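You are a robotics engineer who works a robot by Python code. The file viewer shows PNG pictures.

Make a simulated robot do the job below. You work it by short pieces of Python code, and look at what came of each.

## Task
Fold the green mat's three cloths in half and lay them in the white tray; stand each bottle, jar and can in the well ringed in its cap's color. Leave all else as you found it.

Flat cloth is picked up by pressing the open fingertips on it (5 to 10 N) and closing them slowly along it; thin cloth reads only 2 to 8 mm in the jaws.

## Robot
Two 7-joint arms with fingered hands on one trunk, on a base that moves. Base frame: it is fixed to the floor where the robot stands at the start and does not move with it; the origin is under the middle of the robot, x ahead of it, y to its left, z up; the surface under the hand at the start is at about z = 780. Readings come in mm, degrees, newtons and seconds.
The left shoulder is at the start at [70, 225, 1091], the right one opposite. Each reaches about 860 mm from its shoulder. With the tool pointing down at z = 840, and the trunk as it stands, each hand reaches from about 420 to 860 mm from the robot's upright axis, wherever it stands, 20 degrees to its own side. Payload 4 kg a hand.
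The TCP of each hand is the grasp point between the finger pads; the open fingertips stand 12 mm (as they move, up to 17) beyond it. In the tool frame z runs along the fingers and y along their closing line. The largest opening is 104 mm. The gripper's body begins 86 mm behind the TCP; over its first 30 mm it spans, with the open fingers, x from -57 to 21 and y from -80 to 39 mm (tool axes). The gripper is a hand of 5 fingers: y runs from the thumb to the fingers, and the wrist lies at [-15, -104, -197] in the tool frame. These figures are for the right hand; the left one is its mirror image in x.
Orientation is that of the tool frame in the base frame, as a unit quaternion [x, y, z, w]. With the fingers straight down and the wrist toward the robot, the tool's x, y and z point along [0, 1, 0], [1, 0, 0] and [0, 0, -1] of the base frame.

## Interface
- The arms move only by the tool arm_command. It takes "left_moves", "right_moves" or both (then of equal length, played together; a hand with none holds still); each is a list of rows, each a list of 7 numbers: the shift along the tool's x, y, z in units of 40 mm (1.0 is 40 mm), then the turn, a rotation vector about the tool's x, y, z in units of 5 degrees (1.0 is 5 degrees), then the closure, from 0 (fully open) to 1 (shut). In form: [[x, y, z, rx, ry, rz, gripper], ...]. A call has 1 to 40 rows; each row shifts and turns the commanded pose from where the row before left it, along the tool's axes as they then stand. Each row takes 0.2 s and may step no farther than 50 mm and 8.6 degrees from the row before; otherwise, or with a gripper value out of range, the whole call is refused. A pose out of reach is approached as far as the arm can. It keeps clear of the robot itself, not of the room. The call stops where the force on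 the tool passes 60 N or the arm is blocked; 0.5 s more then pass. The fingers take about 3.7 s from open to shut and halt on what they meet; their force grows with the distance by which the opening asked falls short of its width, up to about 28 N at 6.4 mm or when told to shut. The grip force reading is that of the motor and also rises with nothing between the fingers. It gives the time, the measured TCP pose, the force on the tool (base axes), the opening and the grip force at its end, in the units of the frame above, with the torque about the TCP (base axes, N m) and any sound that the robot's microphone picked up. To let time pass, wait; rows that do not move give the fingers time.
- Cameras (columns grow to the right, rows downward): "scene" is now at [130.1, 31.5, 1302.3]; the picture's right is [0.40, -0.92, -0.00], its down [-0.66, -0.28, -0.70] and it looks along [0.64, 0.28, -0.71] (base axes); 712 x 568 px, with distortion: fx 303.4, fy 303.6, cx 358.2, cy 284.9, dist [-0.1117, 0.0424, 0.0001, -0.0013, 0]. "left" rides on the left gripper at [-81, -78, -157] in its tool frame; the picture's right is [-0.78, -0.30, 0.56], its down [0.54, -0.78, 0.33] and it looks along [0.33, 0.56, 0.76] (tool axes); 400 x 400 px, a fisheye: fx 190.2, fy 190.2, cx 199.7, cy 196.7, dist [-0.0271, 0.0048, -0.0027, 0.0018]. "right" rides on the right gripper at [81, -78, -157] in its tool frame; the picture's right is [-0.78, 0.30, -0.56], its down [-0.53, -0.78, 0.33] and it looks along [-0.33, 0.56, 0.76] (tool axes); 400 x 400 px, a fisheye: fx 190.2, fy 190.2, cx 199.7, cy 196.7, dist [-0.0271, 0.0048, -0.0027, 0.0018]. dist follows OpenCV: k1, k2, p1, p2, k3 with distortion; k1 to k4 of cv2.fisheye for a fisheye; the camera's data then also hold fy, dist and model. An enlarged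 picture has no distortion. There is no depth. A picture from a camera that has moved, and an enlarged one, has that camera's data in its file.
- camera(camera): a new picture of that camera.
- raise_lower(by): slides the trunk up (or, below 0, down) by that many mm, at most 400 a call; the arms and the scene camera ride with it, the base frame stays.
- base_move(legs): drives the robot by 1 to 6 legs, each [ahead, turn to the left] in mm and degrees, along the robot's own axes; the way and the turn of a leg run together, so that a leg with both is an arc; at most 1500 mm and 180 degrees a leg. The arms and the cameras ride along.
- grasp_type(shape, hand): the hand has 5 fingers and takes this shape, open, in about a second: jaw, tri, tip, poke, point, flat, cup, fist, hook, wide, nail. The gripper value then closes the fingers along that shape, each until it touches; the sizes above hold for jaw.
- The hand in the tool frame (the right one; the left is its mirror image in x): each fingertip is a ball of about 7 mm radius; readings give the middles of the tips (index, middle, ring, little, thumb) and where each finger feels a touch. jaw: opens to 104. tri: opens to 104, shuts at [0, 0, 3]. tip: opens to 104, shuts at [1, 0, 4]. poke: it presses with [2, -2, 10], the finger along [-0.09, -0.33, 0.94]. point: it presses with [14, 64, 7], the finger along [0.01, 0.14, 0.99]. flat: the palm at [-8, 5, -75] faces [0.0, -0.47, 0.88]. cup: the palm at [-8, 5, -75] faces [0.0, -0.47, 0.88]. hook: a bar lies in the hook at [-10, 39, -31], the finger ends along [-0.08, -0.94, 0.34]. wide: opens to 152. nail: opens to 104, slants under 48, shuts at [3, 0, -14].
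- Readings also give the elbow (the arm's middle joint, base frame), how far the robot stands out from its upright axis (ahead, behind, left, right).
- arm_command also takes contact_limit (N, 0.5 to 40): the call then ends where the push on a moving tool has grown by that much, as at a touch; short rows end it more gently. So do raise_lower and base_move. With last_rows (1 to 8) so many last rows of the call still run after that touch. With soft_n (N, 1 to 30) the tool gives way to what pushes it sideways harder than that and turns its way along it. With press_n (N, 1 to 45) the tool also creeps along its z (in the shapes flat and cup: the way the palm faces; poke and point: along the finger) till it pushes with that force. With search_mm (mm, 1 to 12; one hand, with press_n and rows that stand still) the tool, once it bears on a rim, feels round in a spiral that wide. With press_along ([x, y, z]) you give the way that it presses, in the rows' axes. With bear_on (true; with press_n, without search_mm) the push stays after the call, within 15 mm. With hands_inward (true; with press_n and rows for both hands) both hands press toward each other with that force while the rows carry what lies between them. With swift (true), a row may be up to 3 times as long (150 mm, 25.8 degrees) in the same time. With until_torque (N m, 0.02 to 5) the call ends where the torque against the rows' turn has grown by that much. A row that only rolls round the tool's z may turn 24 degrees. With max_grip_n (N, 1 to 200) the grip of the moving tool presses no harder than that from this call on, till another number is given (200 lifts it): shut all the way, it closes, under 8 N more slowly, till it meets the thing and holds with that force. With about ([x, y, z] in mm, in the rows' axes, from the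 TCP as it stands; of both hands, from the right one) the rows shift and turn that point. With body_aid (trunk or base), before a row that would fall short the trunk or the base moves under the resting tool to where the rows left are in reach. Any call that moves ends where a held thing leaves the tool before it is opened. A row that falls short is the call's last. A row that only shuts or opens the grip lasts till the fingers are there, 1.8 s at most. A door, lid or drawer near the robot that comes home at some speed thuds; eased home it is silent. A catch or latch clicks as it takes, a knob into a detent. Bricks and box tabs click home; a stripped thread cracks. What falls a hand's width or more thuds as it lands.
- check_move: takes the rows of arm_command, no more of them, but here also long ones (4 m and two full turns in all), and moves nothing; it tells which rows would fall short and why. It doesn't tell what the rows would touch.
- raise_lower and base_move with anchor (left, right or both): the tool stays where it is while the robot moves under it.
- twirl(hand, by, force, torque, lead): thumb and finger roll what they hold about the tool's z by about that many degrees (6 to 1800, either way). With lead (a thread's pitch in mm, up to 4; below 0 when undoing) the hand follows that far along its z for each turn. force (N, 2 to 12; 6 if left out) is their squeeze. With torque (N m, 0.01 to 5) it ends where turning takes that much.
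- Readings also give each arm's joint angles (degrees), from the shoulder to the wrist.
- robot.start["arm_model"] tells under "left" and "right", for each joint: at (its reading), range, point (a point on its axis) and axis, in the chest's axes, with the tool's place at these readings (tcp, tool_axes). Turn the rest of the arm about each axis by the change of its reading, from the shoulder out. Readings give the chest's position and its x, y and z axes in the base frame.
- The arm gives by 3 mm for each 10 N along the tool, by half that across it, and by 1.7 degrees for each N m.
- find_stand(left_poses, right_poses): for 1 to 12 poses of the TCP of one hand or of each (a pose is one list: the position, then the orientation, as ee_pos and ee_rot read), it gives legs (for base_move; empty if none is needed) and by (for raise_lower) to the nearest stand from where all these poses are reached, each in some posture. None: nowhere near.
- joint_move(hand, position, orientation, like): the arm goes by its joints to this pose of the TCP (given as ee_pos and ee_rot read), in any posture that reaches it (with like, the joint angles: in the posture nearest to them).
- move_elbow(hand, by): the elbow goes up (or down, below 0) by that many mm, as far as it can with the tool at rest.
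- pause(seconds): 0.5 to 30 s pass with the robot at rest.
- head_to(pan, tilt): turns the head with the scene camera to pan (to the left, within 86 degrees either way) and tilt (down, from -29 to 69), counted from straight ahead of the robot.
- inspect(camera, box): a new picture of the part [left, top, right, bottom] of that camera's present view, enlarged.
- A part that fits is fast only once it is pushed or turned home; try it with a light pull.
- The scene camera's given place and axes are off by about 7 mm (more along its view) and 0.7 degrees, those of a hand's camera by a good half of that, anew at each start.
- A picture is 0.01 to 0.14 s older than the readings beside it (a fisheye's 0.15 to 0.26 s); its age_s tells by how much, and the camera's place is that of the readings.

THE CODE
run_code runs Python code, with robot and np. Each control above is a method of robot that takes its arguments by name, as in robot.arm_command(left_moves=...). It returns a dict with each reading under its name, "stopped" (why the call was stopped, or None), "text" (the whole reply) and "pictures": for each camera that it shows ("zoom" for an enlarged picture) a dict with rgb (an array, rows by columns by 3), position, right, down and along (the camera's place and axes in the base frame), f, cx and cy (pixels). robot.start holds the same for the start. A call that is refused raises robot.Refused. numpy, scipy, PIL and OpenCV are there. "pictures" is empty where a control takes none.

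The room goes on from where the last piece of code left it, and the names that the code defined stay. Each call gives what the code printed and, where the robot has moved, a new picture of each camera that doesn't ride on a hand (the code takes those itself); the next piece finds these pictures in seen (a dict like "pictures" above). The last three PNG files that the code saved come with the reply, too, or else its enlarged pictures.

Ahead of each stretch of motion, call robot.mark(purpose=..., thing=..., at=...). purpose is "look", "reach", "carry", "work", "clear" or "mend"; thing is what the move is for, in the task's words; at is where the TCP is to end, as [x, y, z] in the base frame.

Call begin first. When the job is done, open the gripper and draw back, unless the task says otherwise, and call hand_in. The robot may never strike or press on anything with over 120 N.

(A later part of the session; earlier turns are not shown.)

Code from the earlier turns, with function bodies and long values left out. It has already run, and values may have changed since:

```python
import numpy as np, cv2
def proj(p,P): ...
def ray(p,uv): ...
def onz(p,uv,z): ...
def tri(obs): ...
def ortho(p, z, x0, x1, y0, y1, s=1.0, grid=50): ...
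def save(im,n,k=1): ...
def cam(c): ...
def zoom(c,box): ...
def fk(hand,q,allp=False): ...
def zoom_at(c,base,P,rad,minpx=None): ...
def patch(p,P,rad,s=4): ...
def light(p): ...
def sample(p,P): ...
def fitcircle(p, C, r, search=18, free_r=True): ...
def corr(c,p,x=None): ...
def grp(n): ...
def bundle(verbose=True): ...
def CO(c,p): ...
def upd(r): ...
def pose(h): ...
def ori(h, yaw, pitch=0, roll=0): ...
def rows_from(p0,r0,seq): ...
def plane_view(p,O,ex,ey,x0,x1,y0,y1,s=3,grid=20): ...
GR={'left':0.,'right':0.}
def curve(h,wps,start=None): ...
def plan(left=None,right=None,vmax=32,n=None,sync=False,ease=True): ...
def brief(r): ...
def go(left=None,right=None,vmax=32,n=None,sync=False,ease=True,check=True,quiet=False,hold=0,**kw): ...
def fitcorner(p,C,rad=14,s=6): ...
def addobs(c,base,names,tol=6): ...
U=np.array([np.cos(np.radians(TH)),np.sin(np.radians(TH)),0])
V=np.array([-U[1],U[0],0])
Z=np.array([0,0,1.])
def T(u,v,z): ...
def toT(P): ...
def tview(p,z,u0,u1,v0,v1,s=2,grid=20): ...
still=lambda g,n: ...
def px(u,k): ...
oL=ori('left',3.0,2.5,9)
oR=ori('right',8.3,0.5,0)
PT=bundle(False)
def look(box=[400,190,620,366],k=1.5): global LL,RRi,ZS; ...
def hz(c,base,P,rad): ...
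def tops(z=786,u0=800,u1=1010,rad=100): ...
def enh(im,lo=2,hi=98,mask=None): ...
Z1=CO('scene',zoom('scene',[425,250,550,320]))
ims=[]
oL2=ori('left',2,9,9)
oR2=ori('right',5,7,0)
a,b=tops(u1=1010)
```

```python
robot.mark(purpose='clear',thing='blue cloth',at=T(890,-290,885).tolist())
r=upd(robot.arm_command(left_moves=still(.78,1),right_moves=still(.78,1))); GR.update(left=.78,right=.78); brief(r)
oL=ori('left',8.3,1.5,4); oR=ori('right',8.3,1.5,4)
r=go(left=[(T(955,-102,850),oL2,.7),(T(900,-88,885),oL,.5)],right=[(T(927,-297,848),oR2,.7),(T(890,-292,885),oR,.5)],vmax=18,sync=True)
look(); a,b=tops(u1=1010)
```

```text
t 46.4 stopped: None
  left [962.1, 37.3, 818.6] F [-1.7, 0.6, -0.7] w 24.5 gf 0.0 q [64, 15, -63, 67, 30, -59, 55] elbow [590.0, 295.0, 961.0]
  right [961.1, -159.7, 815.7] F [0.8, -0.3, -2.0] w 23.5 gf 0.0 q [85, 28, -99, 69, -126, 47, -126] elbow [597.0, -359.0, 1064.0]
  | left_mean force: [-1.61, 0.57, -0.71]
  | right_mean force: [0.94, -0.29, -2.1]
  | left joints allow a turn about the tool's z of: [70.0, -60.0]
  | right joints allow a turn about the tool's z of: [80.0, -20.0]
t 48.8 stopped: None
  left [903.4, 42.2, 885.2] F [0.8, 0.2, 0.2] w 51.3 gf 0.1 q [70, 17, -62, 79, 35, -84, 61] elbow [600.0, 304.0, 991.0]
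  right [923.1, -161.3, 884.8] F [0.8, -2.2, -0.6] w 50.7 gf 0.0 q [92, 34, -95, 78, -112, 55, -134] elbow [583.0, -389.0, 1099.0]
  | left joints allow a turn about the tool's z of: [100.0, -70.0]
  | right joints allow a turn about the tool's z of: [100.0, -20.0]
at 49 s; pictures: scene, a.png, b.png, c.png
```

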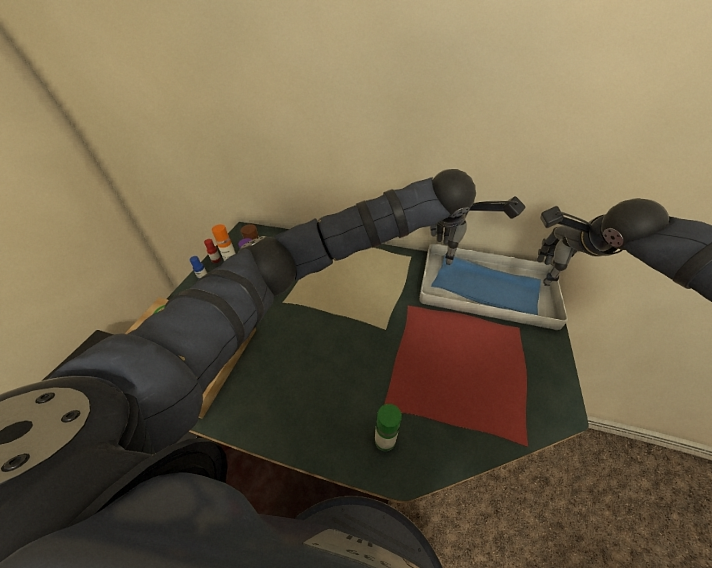

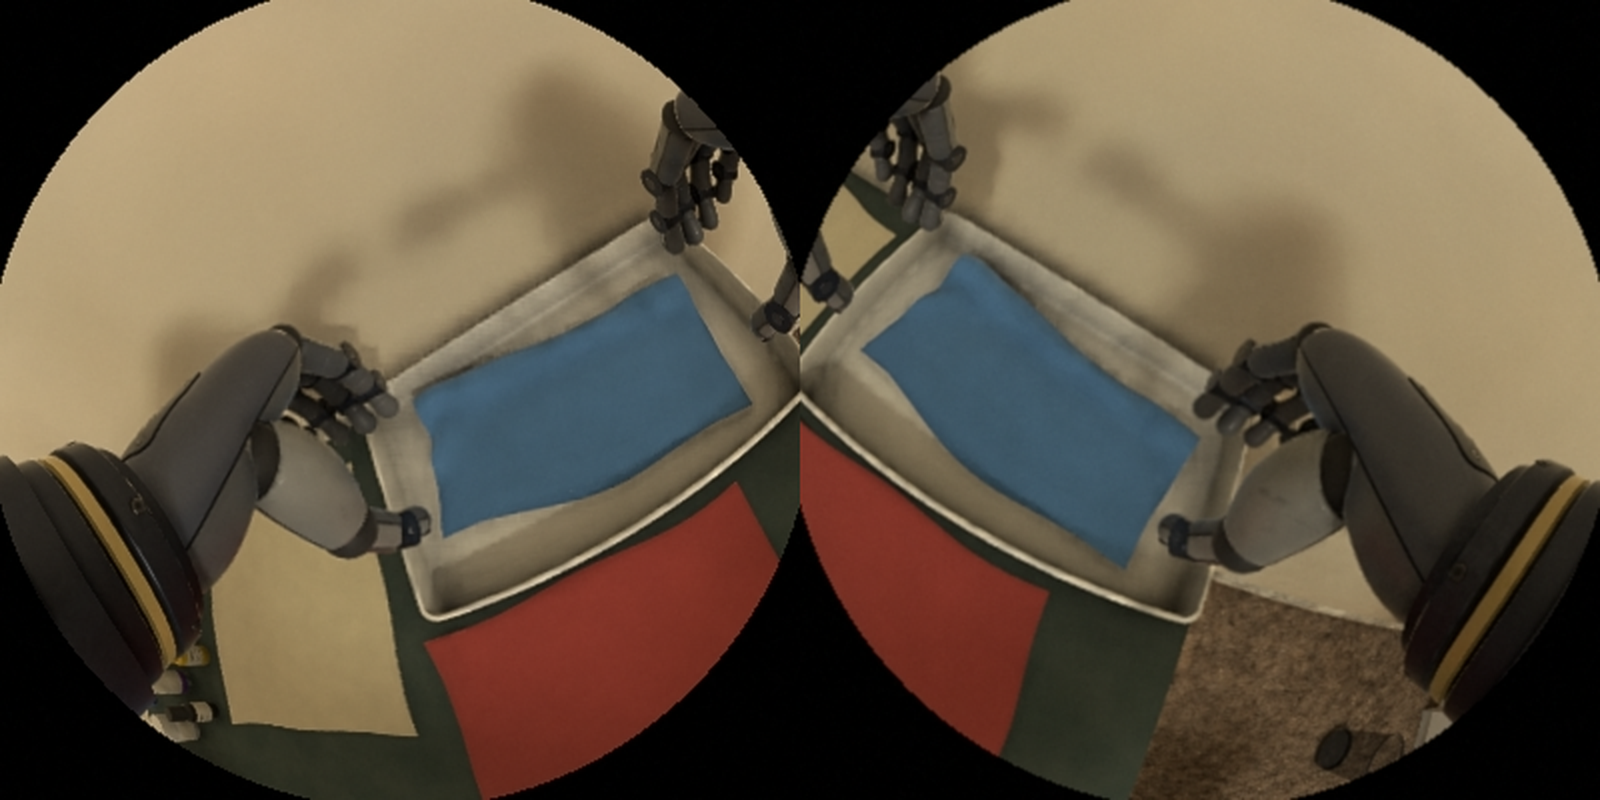

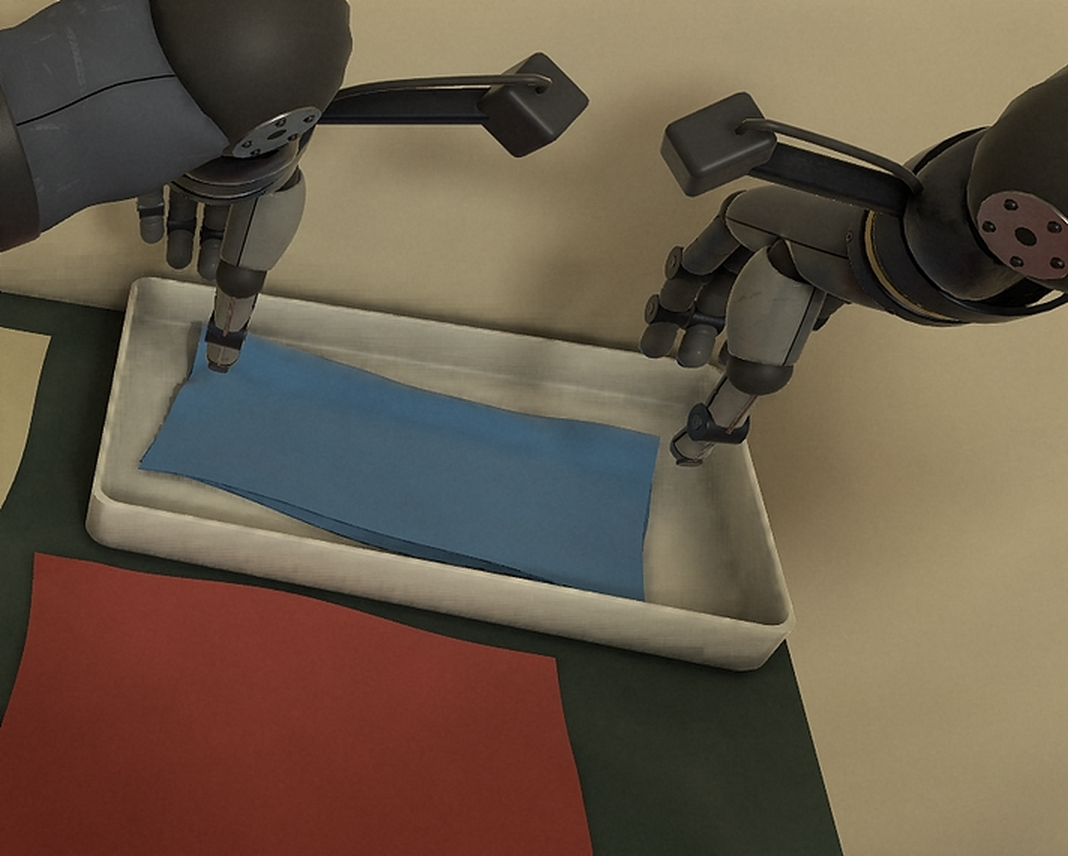

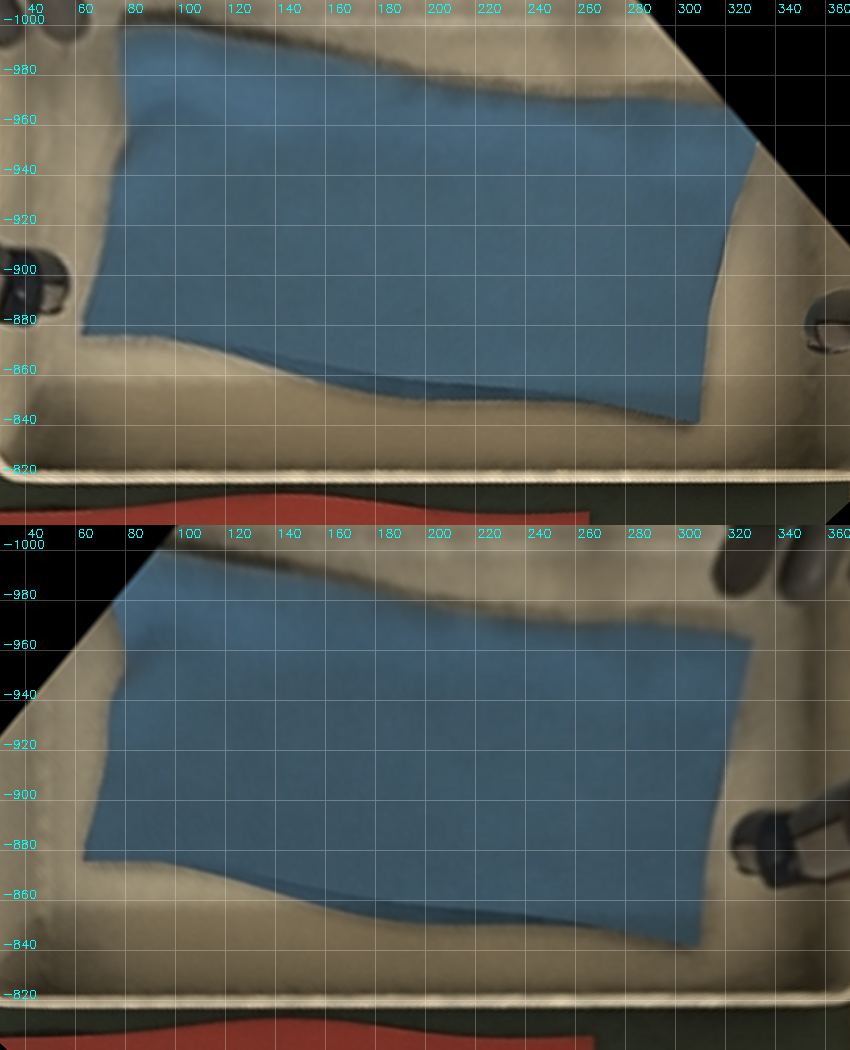

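```python
Zr_=CO('scene',zoom('scene',[370,295,545,455])); save(tview(Zr_,781.5,520,840,-290,20,3),'a.png')
Zg_=hz('left',LL,T(860,135,781),150); save(tview(Zg_,781.5,700,1020,-30,340,3),'b.png')
for k in PT:
    if k[0] in 'rg': print(k,toT(PT[k]).round(1))
```

```text
g_fl [990.  250.4 781.8]
g_fr [976.5   1.  781.2]
g_nl [736.8 265.4 781.3]
g_nr [724.5  15.9 781. ]
r_fl [805.5 -18.2 781.4]
r_fr [ 805.3 -267.4  781.6]
r_nl [551.8 -15.9 781.4]
r_nr [ 552.6 -265.4  781.4]
at 49 s; pictures: a.png, b.png
```

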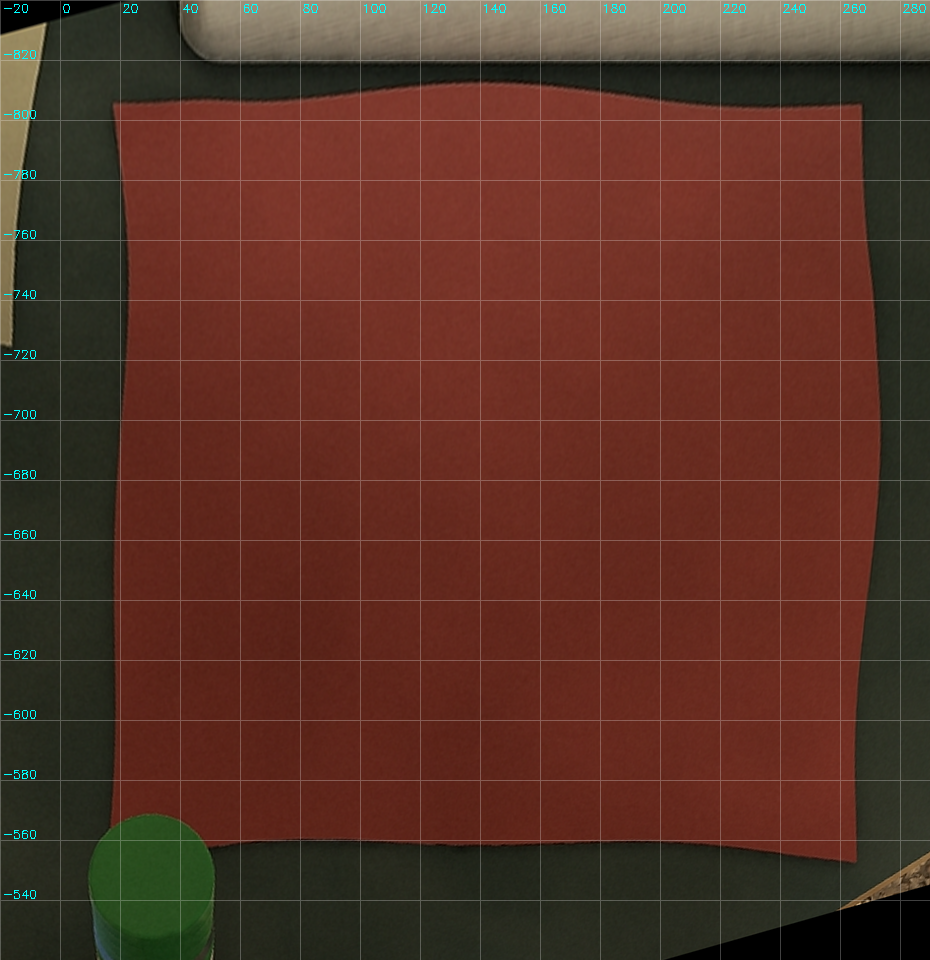

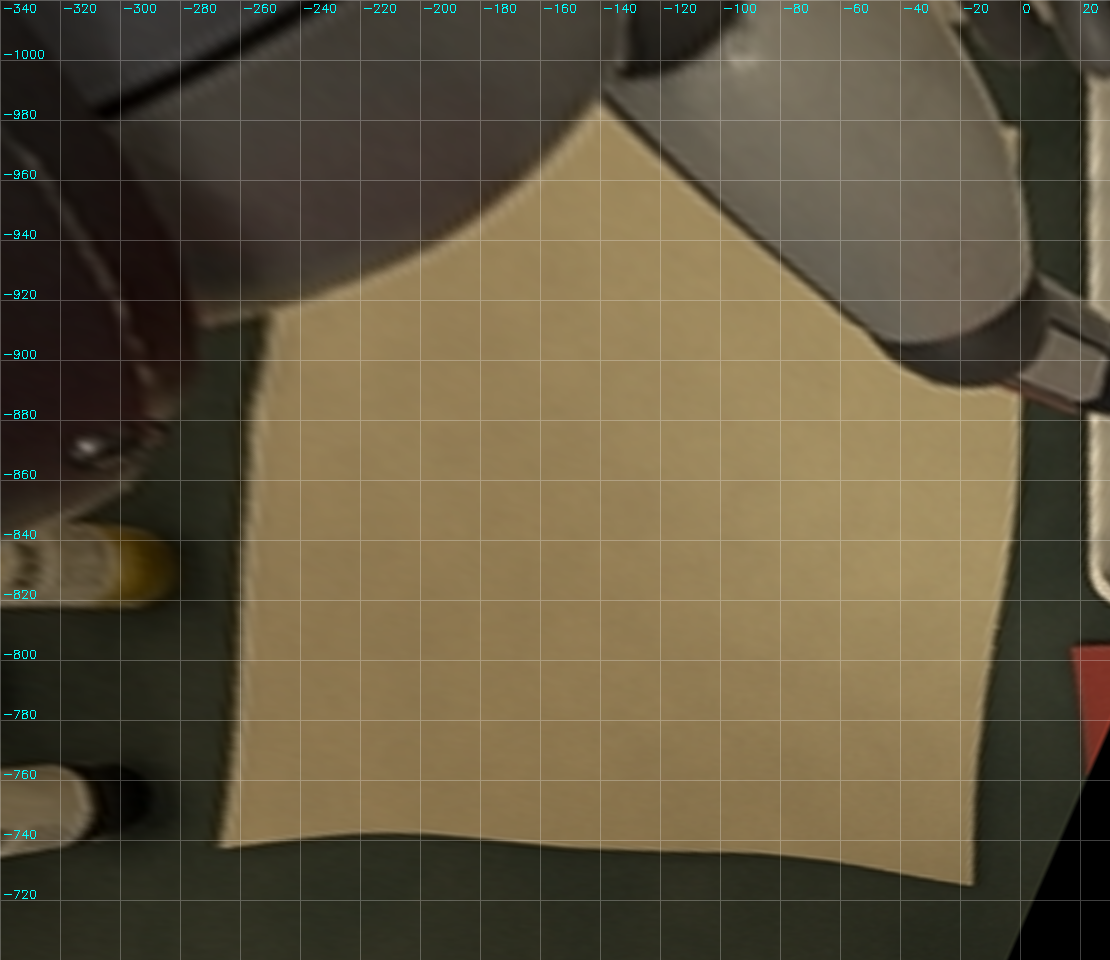

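```python
oL=ori('left',8.3,1.2,4); oR=ori('right',8.3,1.2,4)
robot.mark(purpose='reach',thing='red cloth',at=T(688,-247,793).tolist())
r=go(left=[(T(740,-52,862),oL,.46),(T(688,-45,815),oL,.46),(T(688,-45,796),oL,.46)],right=[(T(740,-254,862),oR,.46),(T(688,-247,815),oR,.46),(T(688,-247,796),oR,.46)],vmax=26,sync=True)
print(toT(pose('left')[0]),toT(pose('right')[0]))
if r['stopped'] is None:
    r=upd(robot.arm_command(left_moves=still(.46,4),right_moves=still(.46,4),press_n=6)); brief(r)
look([330,240,620,470])
```

```text
t 52.0 stopped: None
  left [686.5, 54.6, 796.8] F [0.1, 0.4, 0.2] w 54.4 gf 0.0 q [52, 32, -71, 125, 22, -99, 85] elbow [526.0, 383.0, 916.0]
  right [715.8, -144.9, 795.8] F [0.5, -0.8, -0.3] w 55.1 gf 0.0 q [82, 50, -101, 124, -142, 65, -99] elbow [523.0, -463.0, 1056.0]
  | left joints allow a turn about the tool's z of: [260.0, -70.0]
  | right joints allow a turn about the tool's z of: [310.0, -40.0]
[687.19130277 -45.0724239  796.8       ] [ 687.38534629 -246.71245551  795.8       ]
t 53.2 stopped: None
  left [686.7, 54.4, 792.9] F [-0.4, 0.0, 4.5] w 54.7 gf 0.1 q [51, 32, -71, 125, 22, -99, 85] elbow [525.0, 383.0, 914.0]
  right [715.5, -144.4, 792.7] F [-0.5, -0.2, 7.4] w 55.4 gf 0.1 q [81, 50, -101, 124, -142, 65, -99] elbow [523.0, -462.0, 1054.0]
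  | left_mean force: [-0.09, -0.22, 2.57]
  | right_mean force: [-0.5, -0.49, 4.14]
  | left joints allow a turn about the tool's z of: [260.0, -20.0]
  | right joints allow a turn about the tool's z of: [310.0, -40.0]
at 53 s; pictures: scene, a.png, b.png
```

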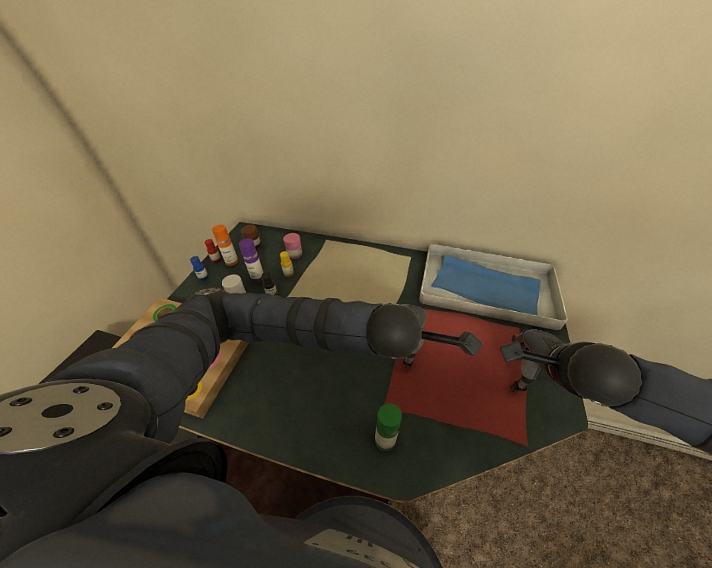

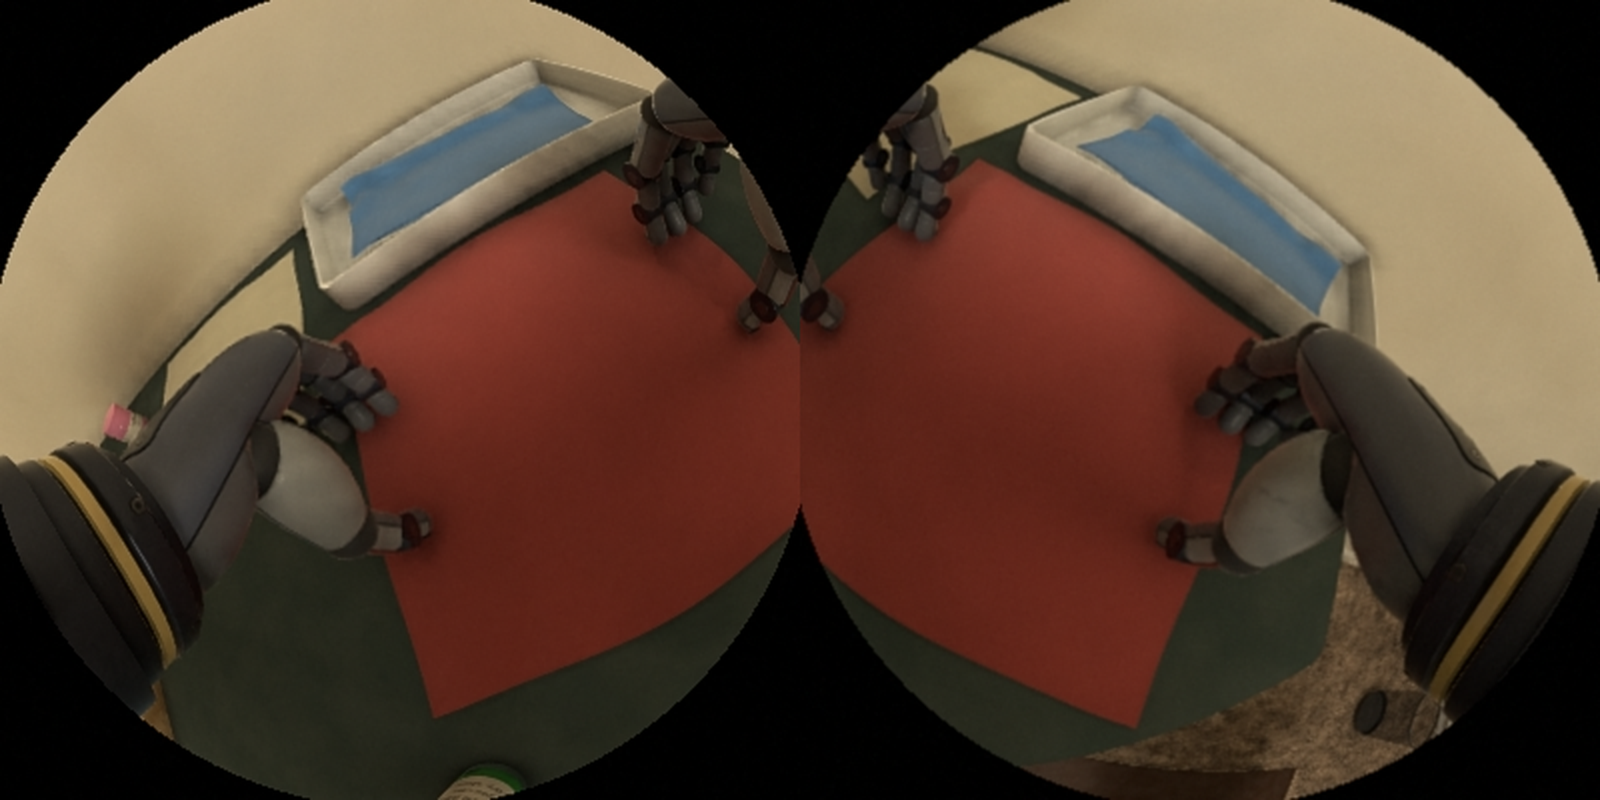

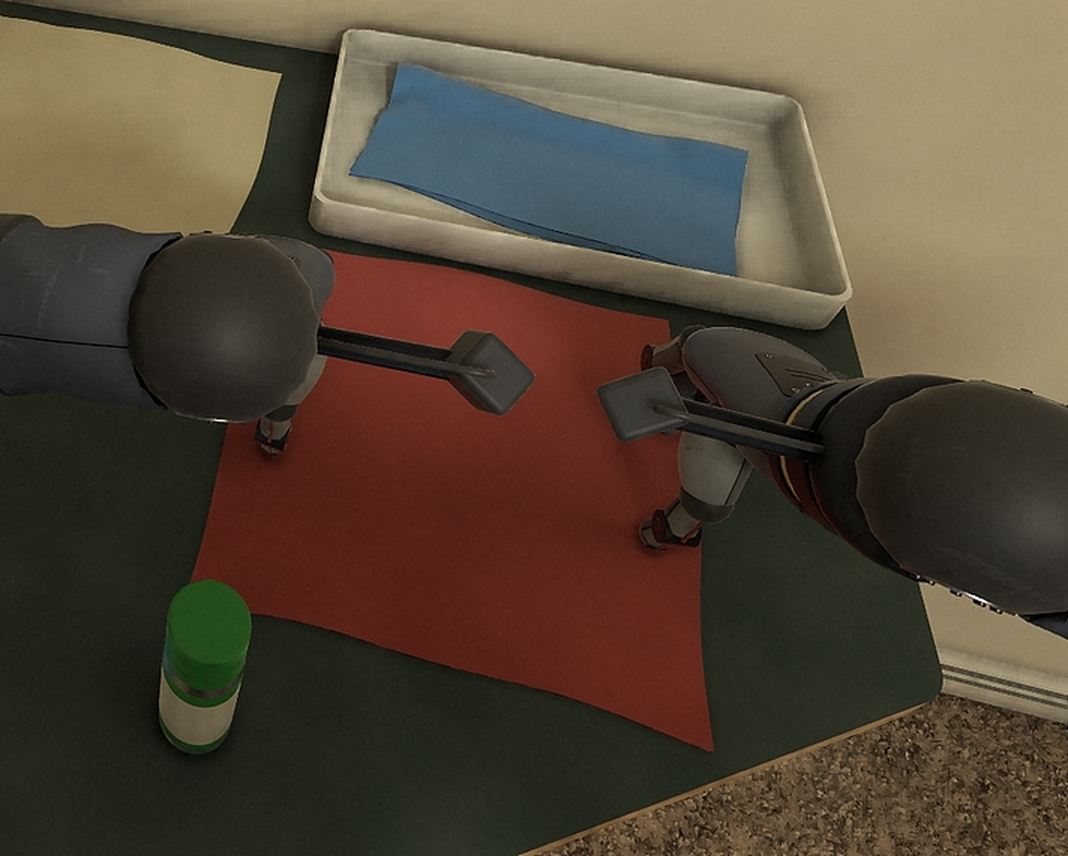

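```python
robot.mark(purpose='work',thing='red cloth',at=T(688,-247,793).tolist())
rows=still(1,2)
r=upd(robot.arm_command(left_moves=rows,right_moves=rows,press_n=6)); brief(r); GR.update(left=1.,right=1.)
print(r['left_fingertips'],r['right_fingertips'])
look([330,240,620,470]); save(tview(CO('scene',ZS),781.5,520,840,-290,20,3),'c.png')
```

```text
t 56.1 stopped: stopped in row 1 (right hand): the held thing left the tool; the commanded pose is now the measured one
  left [687.5, 54.3, 792.9] F [-0.1, -0.1, 0.3] w 13.9 gf 28.0 q [51, 32, -71, 125, 22, -99, 85] elbow [525.0, 383.0, 914.0]
  right [715.7, -144.5, 792.0] F [2.3, -0.9, 2.6] w 0.0 gf 0.0 q [81, 50, -101, 124, -143, 65, -98] elbow [523.0, -463.0, 1053.1]
  | left joints allow a turn about the tool's z of: [260.0, -20.0]
  | right joints allow a turn about the tool's z of: [310.0, -40.0]
  | stopped in row 1 (right hand): the held thing left the tool; the commanded pose is now the measured one
[[-5.1, -6.1, 1.4], [10.8, 17.1, 0.9], [28.4, 7.5, -0.6], [42.7, 10.4, -12.0], [2.3, -11.4, -0.5]] [[6.8, -1.9, 2.1], [-11.2, 11.1, 3.0], [-26.9, 6.3, 1.4], [-42.7, 2.1, -11.9], [-4.9, -2.1, -0.4]]
at 57 s; pictures: scene, a.png, b.png, c.png
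```

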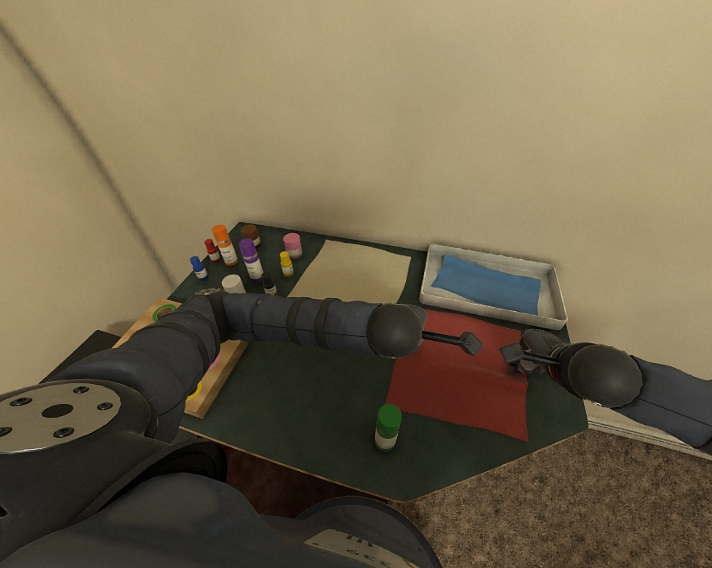

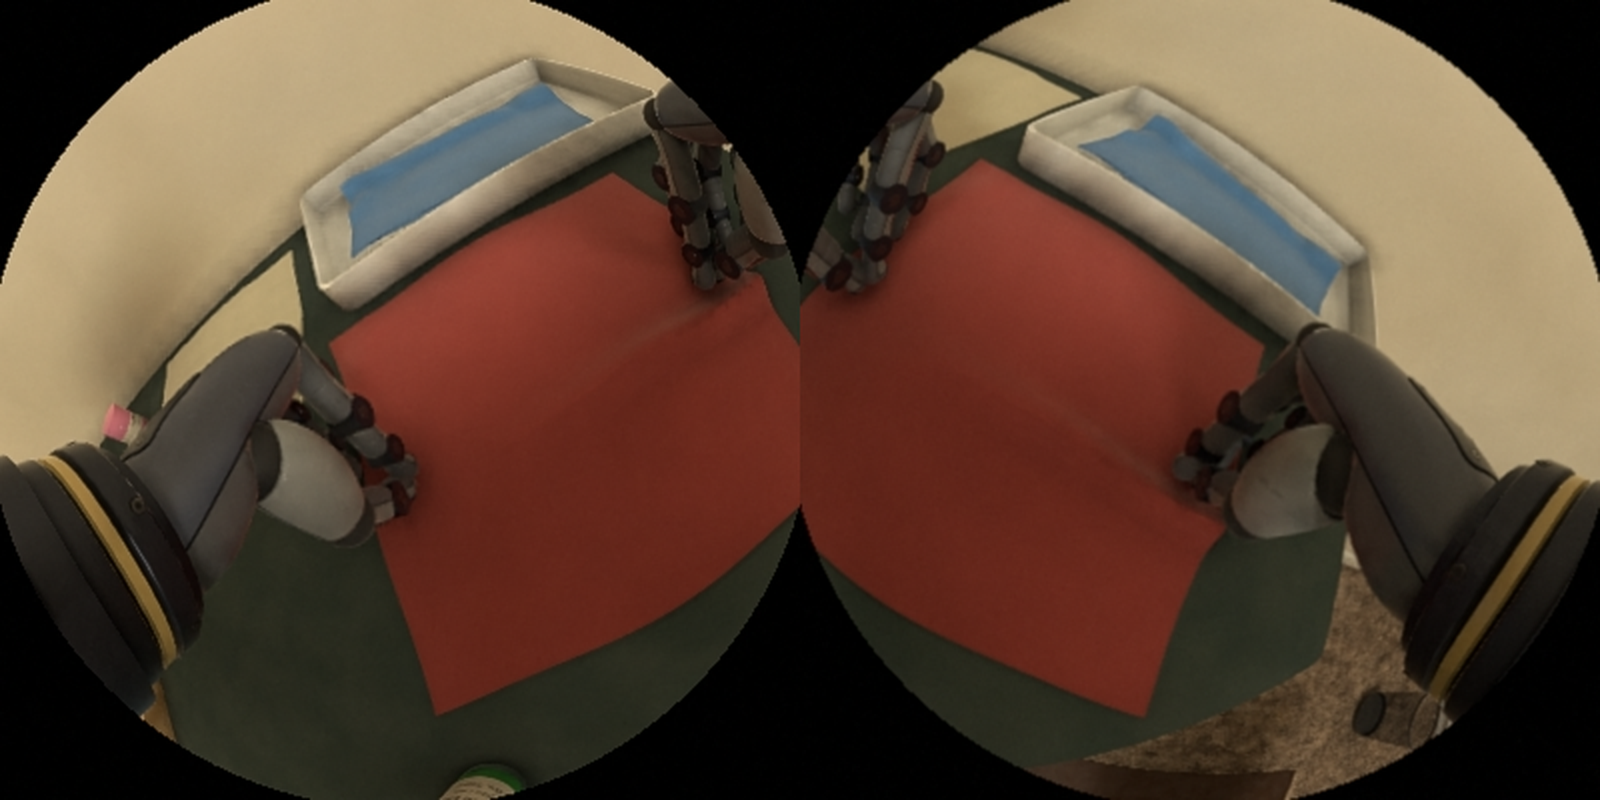

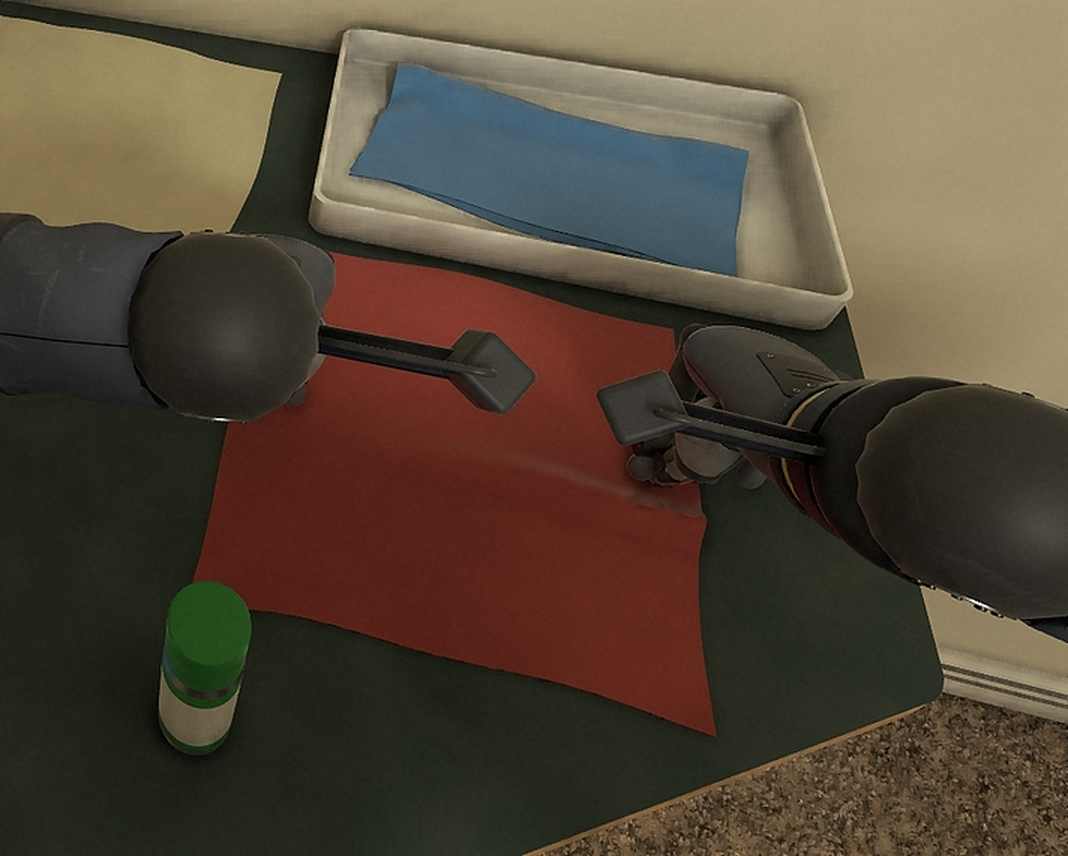

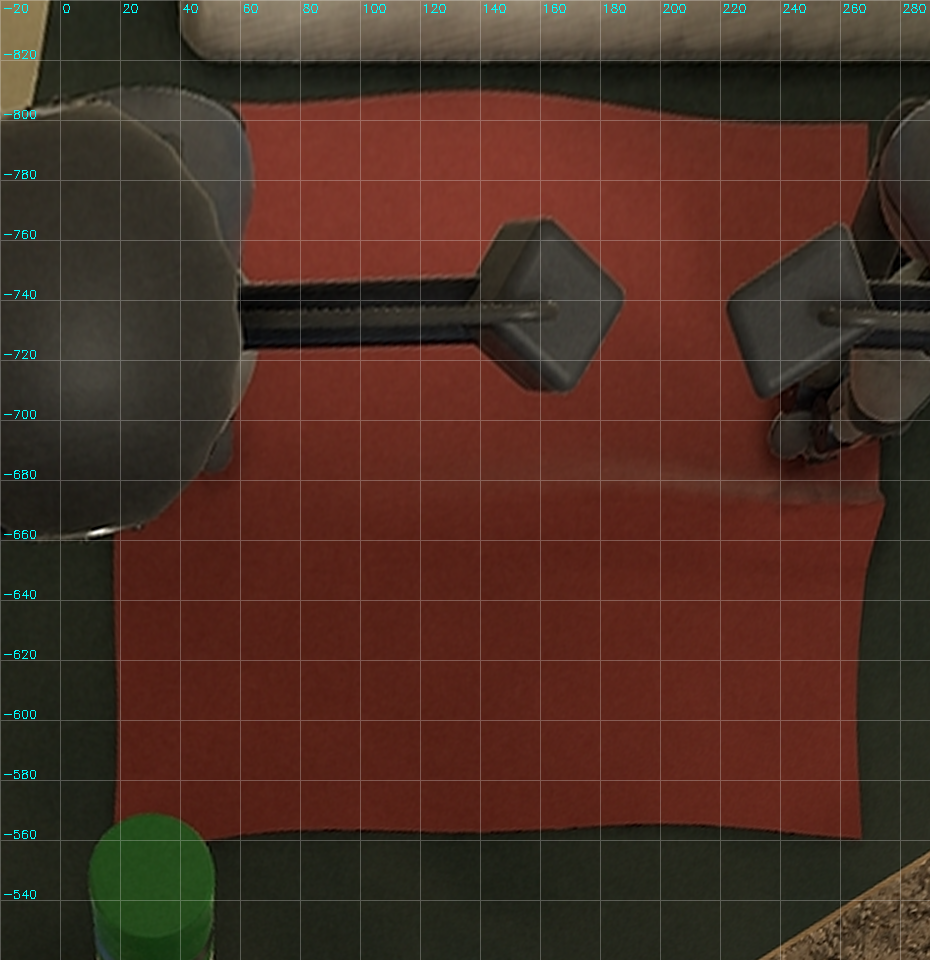

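```python
robot.mark(purpose='mend',thing='red cloth',at=T(688,-247,793).tolist())
GR.update(left=.9,right=.9)
r=go(left=[(T(688,-45,799),oL,.46)],right=[(T(688,-247,799),oR,.46)],n=2,hold=1,quiet=True); print(r['stopped'],r['left_width'],r['right_width'])
r=upd(robot.arm_command(left_moves=still(.46,5),right_moves=still(.46,5),press_n=7,max_grip_n=7.5)); brief(r)
print(r['left_fingertips'],r['right_fingertips'])
rows=[[0,0,0,0,0,0,float(g)] for g in np.arange(.495,.71,.035)]
r=upd(robot.arm_command(left_moves=rows,right_moves=rows,press_n=7)); brief(r)
print(r['left_fingertips'],r['right_fingertips'])
look([330,240,620,470]); save(tview(CO('scene',ZS),781.5,520,840,-290,20,3),'b.png')
```

```text
None 56.4 56.4
t 60.0 stopped: None
  left [687.4, 54.2, 792.8] F [-1.5, 0.7, 6.9] w 56.4 gf 0.0 q [51, 32, -71, 124, 22, -99, 85] elbow [524.0, 382.0, 913.0]
  right [716.6, -144.2, 793.7] F [0.7, -3.1, 8.6] w 57.5 gf 0.0 q [82, 49, -101, 123, -141, 65, -99] elbow [525.0, -460.0, 1054.0]
  | left_mean force: [-0.93, 0.38, 4.4]
  | right_mean force: [1.43, -2.61, 5.43]
  | left joints allow a turn about the tool's z of: [260.0, -20.0]
  | right joints allow a turn about the tool's z of: [310.0, -40.0]
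[[-6.4, 34.8, 4.3], [11.3, 35.8, 3.3], [28.1, 35.3, 1.0], [42.6, 38.8, -11.5], [0.9, -36.3, 2.3]] [[6.4, 34.8, 5.7], [-10.6, 34.4, 3.8], [-27.2, 36.6, 0.3], [-41.7, 37.3, -11.8], [-1.0, -36.3, 3.1]]
t 63.1 stopped: None
  left [687.8, 53.8, 792.0] F [-0.4, 0.2, 5.9] w 30.6 gf 4.9 q [51, 31, -71, 125, 21, -98, 85] elbow [524.0, 382.0, 912.0]
  right [717.1, -143.4, 792.1] F [1.8, -0.7, 8.4] w 27.9 gf 1.5 q [81, 49, -101, 123, -143, 65, -99] elbow [525.0, -460.0, 1052.0]
  | left_mean force: [-1.5, -0.68, 6.86]
  | right_mean force: [-0.31, -1.03, 6.04]
  | left joints allow a turn about the tool's z of: [260.0, -20.0]
  | right joints allow a turn about the tool's z of: [310.0, -40.0]
[[-6.6, 18.3, 2.9], [11.7, 25.1, 3.2], [27.9, 17.2, 0.7], [42.5, 20.6, -11.6], [0.2, -14.9, 0.6]] [[6.0, 18.3, 2.9], [-11.4, 23.3, 2.9], [-27.0, 15.4, 0.0], [-42.1, 19.4, -11.6], [0.5, -16.5, 2.1]]
at 63 s; pictures: scene, a.png, b.png
```

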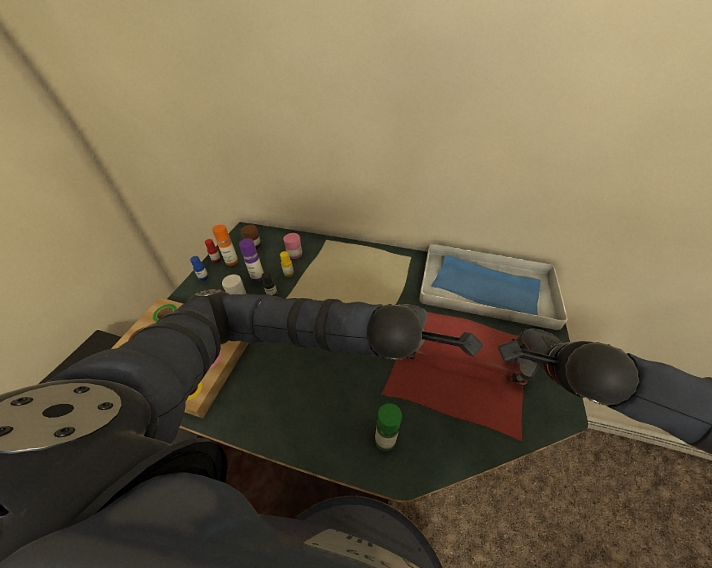

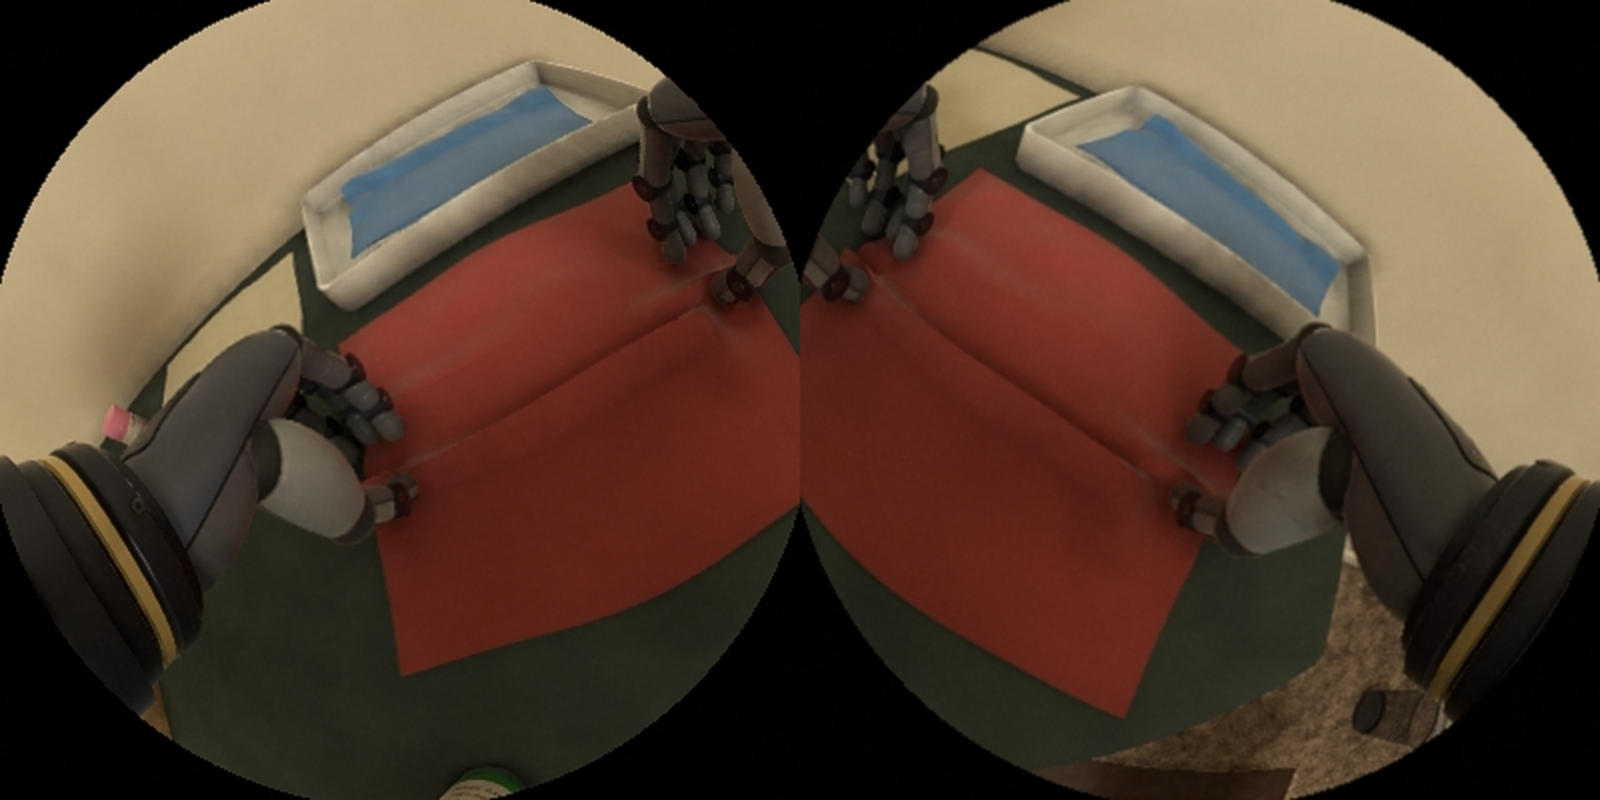

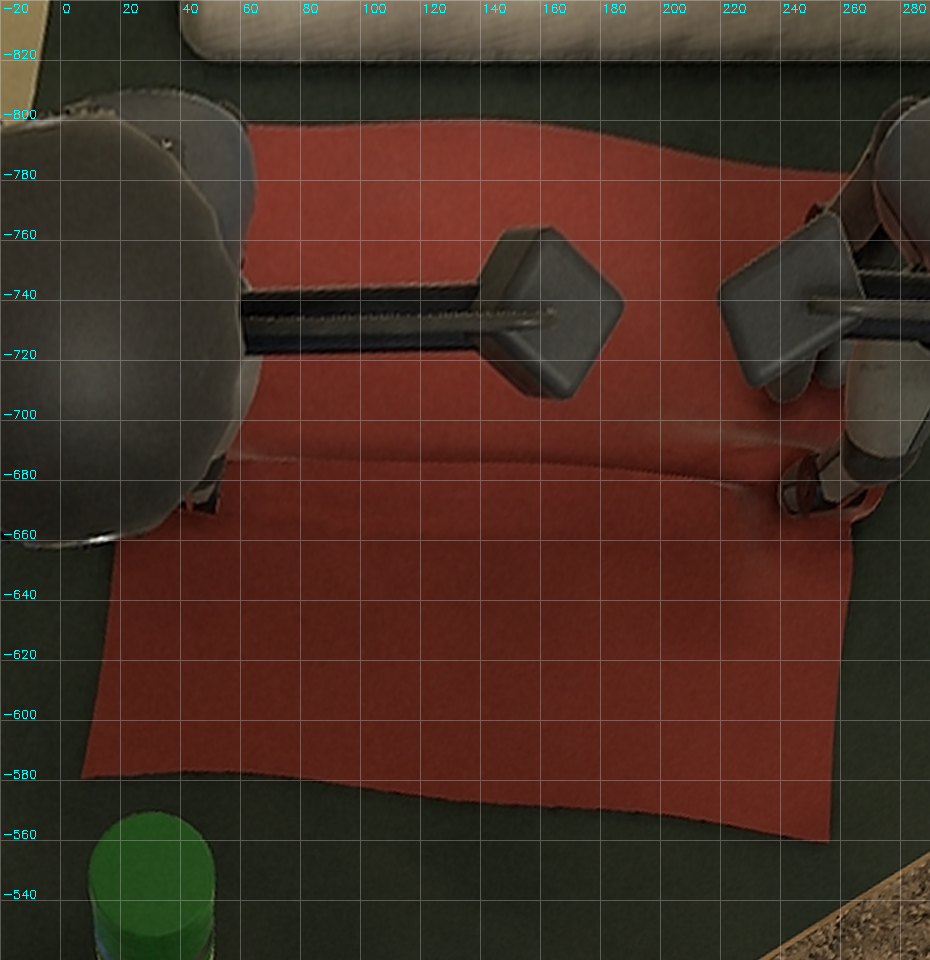

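```python
a=zoom('left',[165,195,245,275]); b=zoom('right',[10,95,90,175]); c=zoom('right',[155,195,235,275]); d=zoom('left',[315,105,395,185]); e=zoom('scene',[480,340,560,410])
save(np.vstack([np.hstack([a['rgb'],b['rgb']]),np.hstack([c['rgb'],d['rgb']])]),'a.png',1.5); save(np.clip(e['rgb']*1.6,0,255).astype(np.uint8),'b.png',1.3)
```

```text
at 63 s; pictures: a.png, b.png
```

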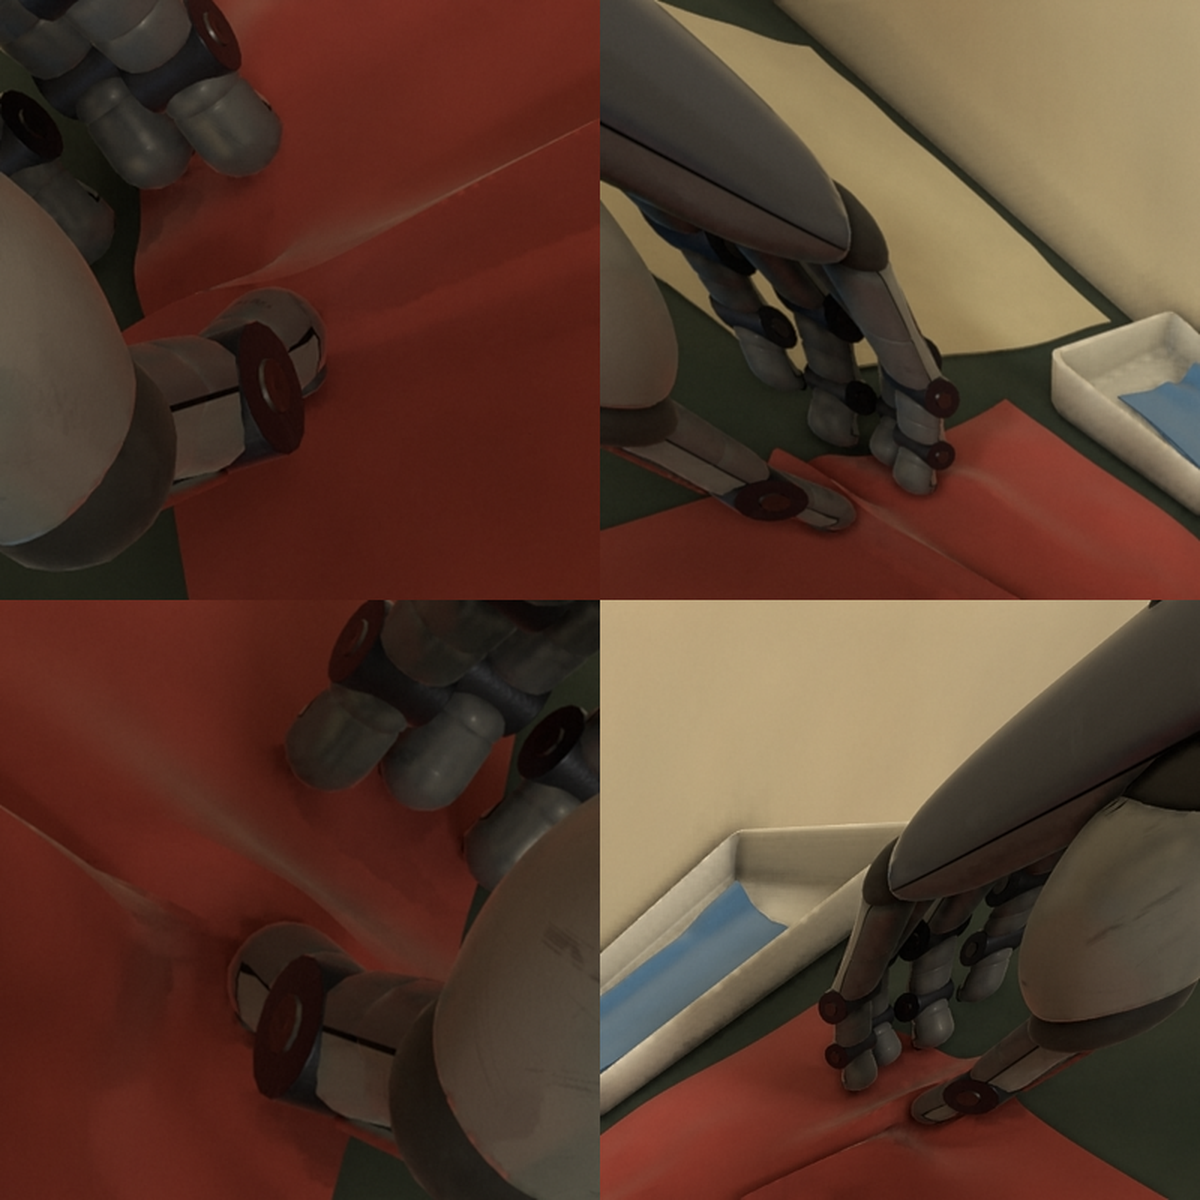

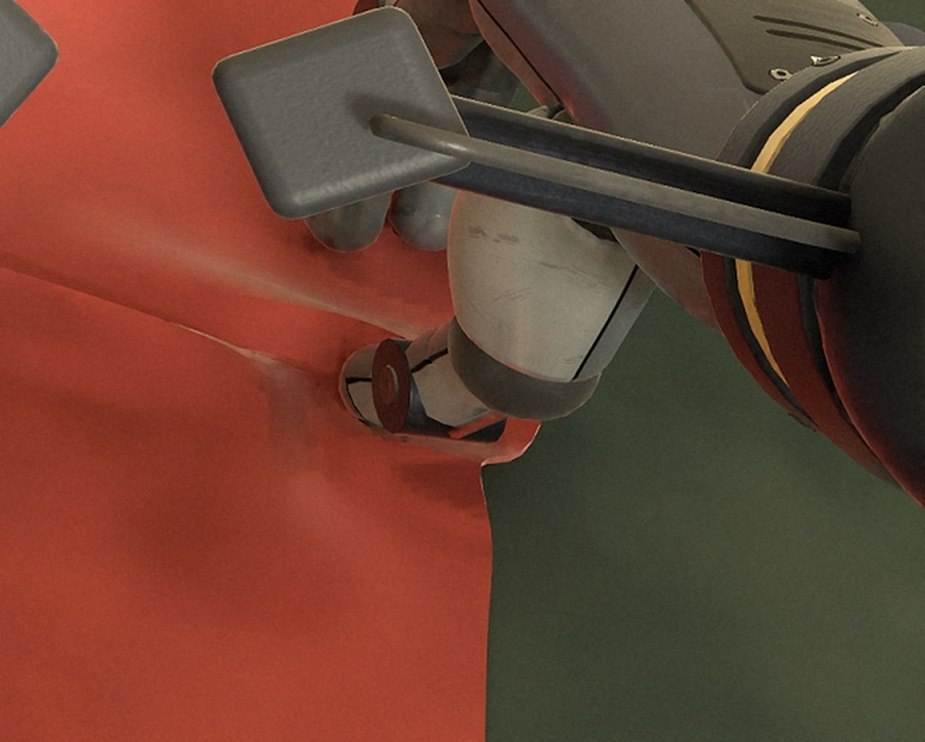

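```python
GR.update(left=.705,right=.705)
robot.mark(purpose='mend',thing='red cloth',at=T(671,-243,793).tolist())
r=go(right=[(T(688,-246,808),oR,.62),(T(672,-243,812),oR,.56)],vmax=10)
look([330,240,620,470]); save(tview(CO('scene',ZS),781.5,520,840,-290,20,3),'b.png')
e=zoom('scene',[480,340,560,410]);save(np.clip(e['rgb']*1.6,0,255).astype(np.uint8),'c.png',1.3)
```

```text
t 64.4 stopped: None
  left [689.5, 54.0, 792.1] F [1.3, -0.2, 6.5] w 28.9 gf 1.1 q [51, 32, -71, 124, 21, -98, 85] elbow [524.0, 382.0, 912.0]
  right [699.5, -144.7, 806.2] F [0.6, -1.3, -0.6] w 44.9 gf 0.1 q [82, 51, -100, 128, -141, 68, -98] elbow [519.0, -467.0, 1058.0]
  | right joints allow a turn about the tool's z of: [300.0, -40.0]
at 64 s; pictures: scene, a.png, b.png, c.png
```

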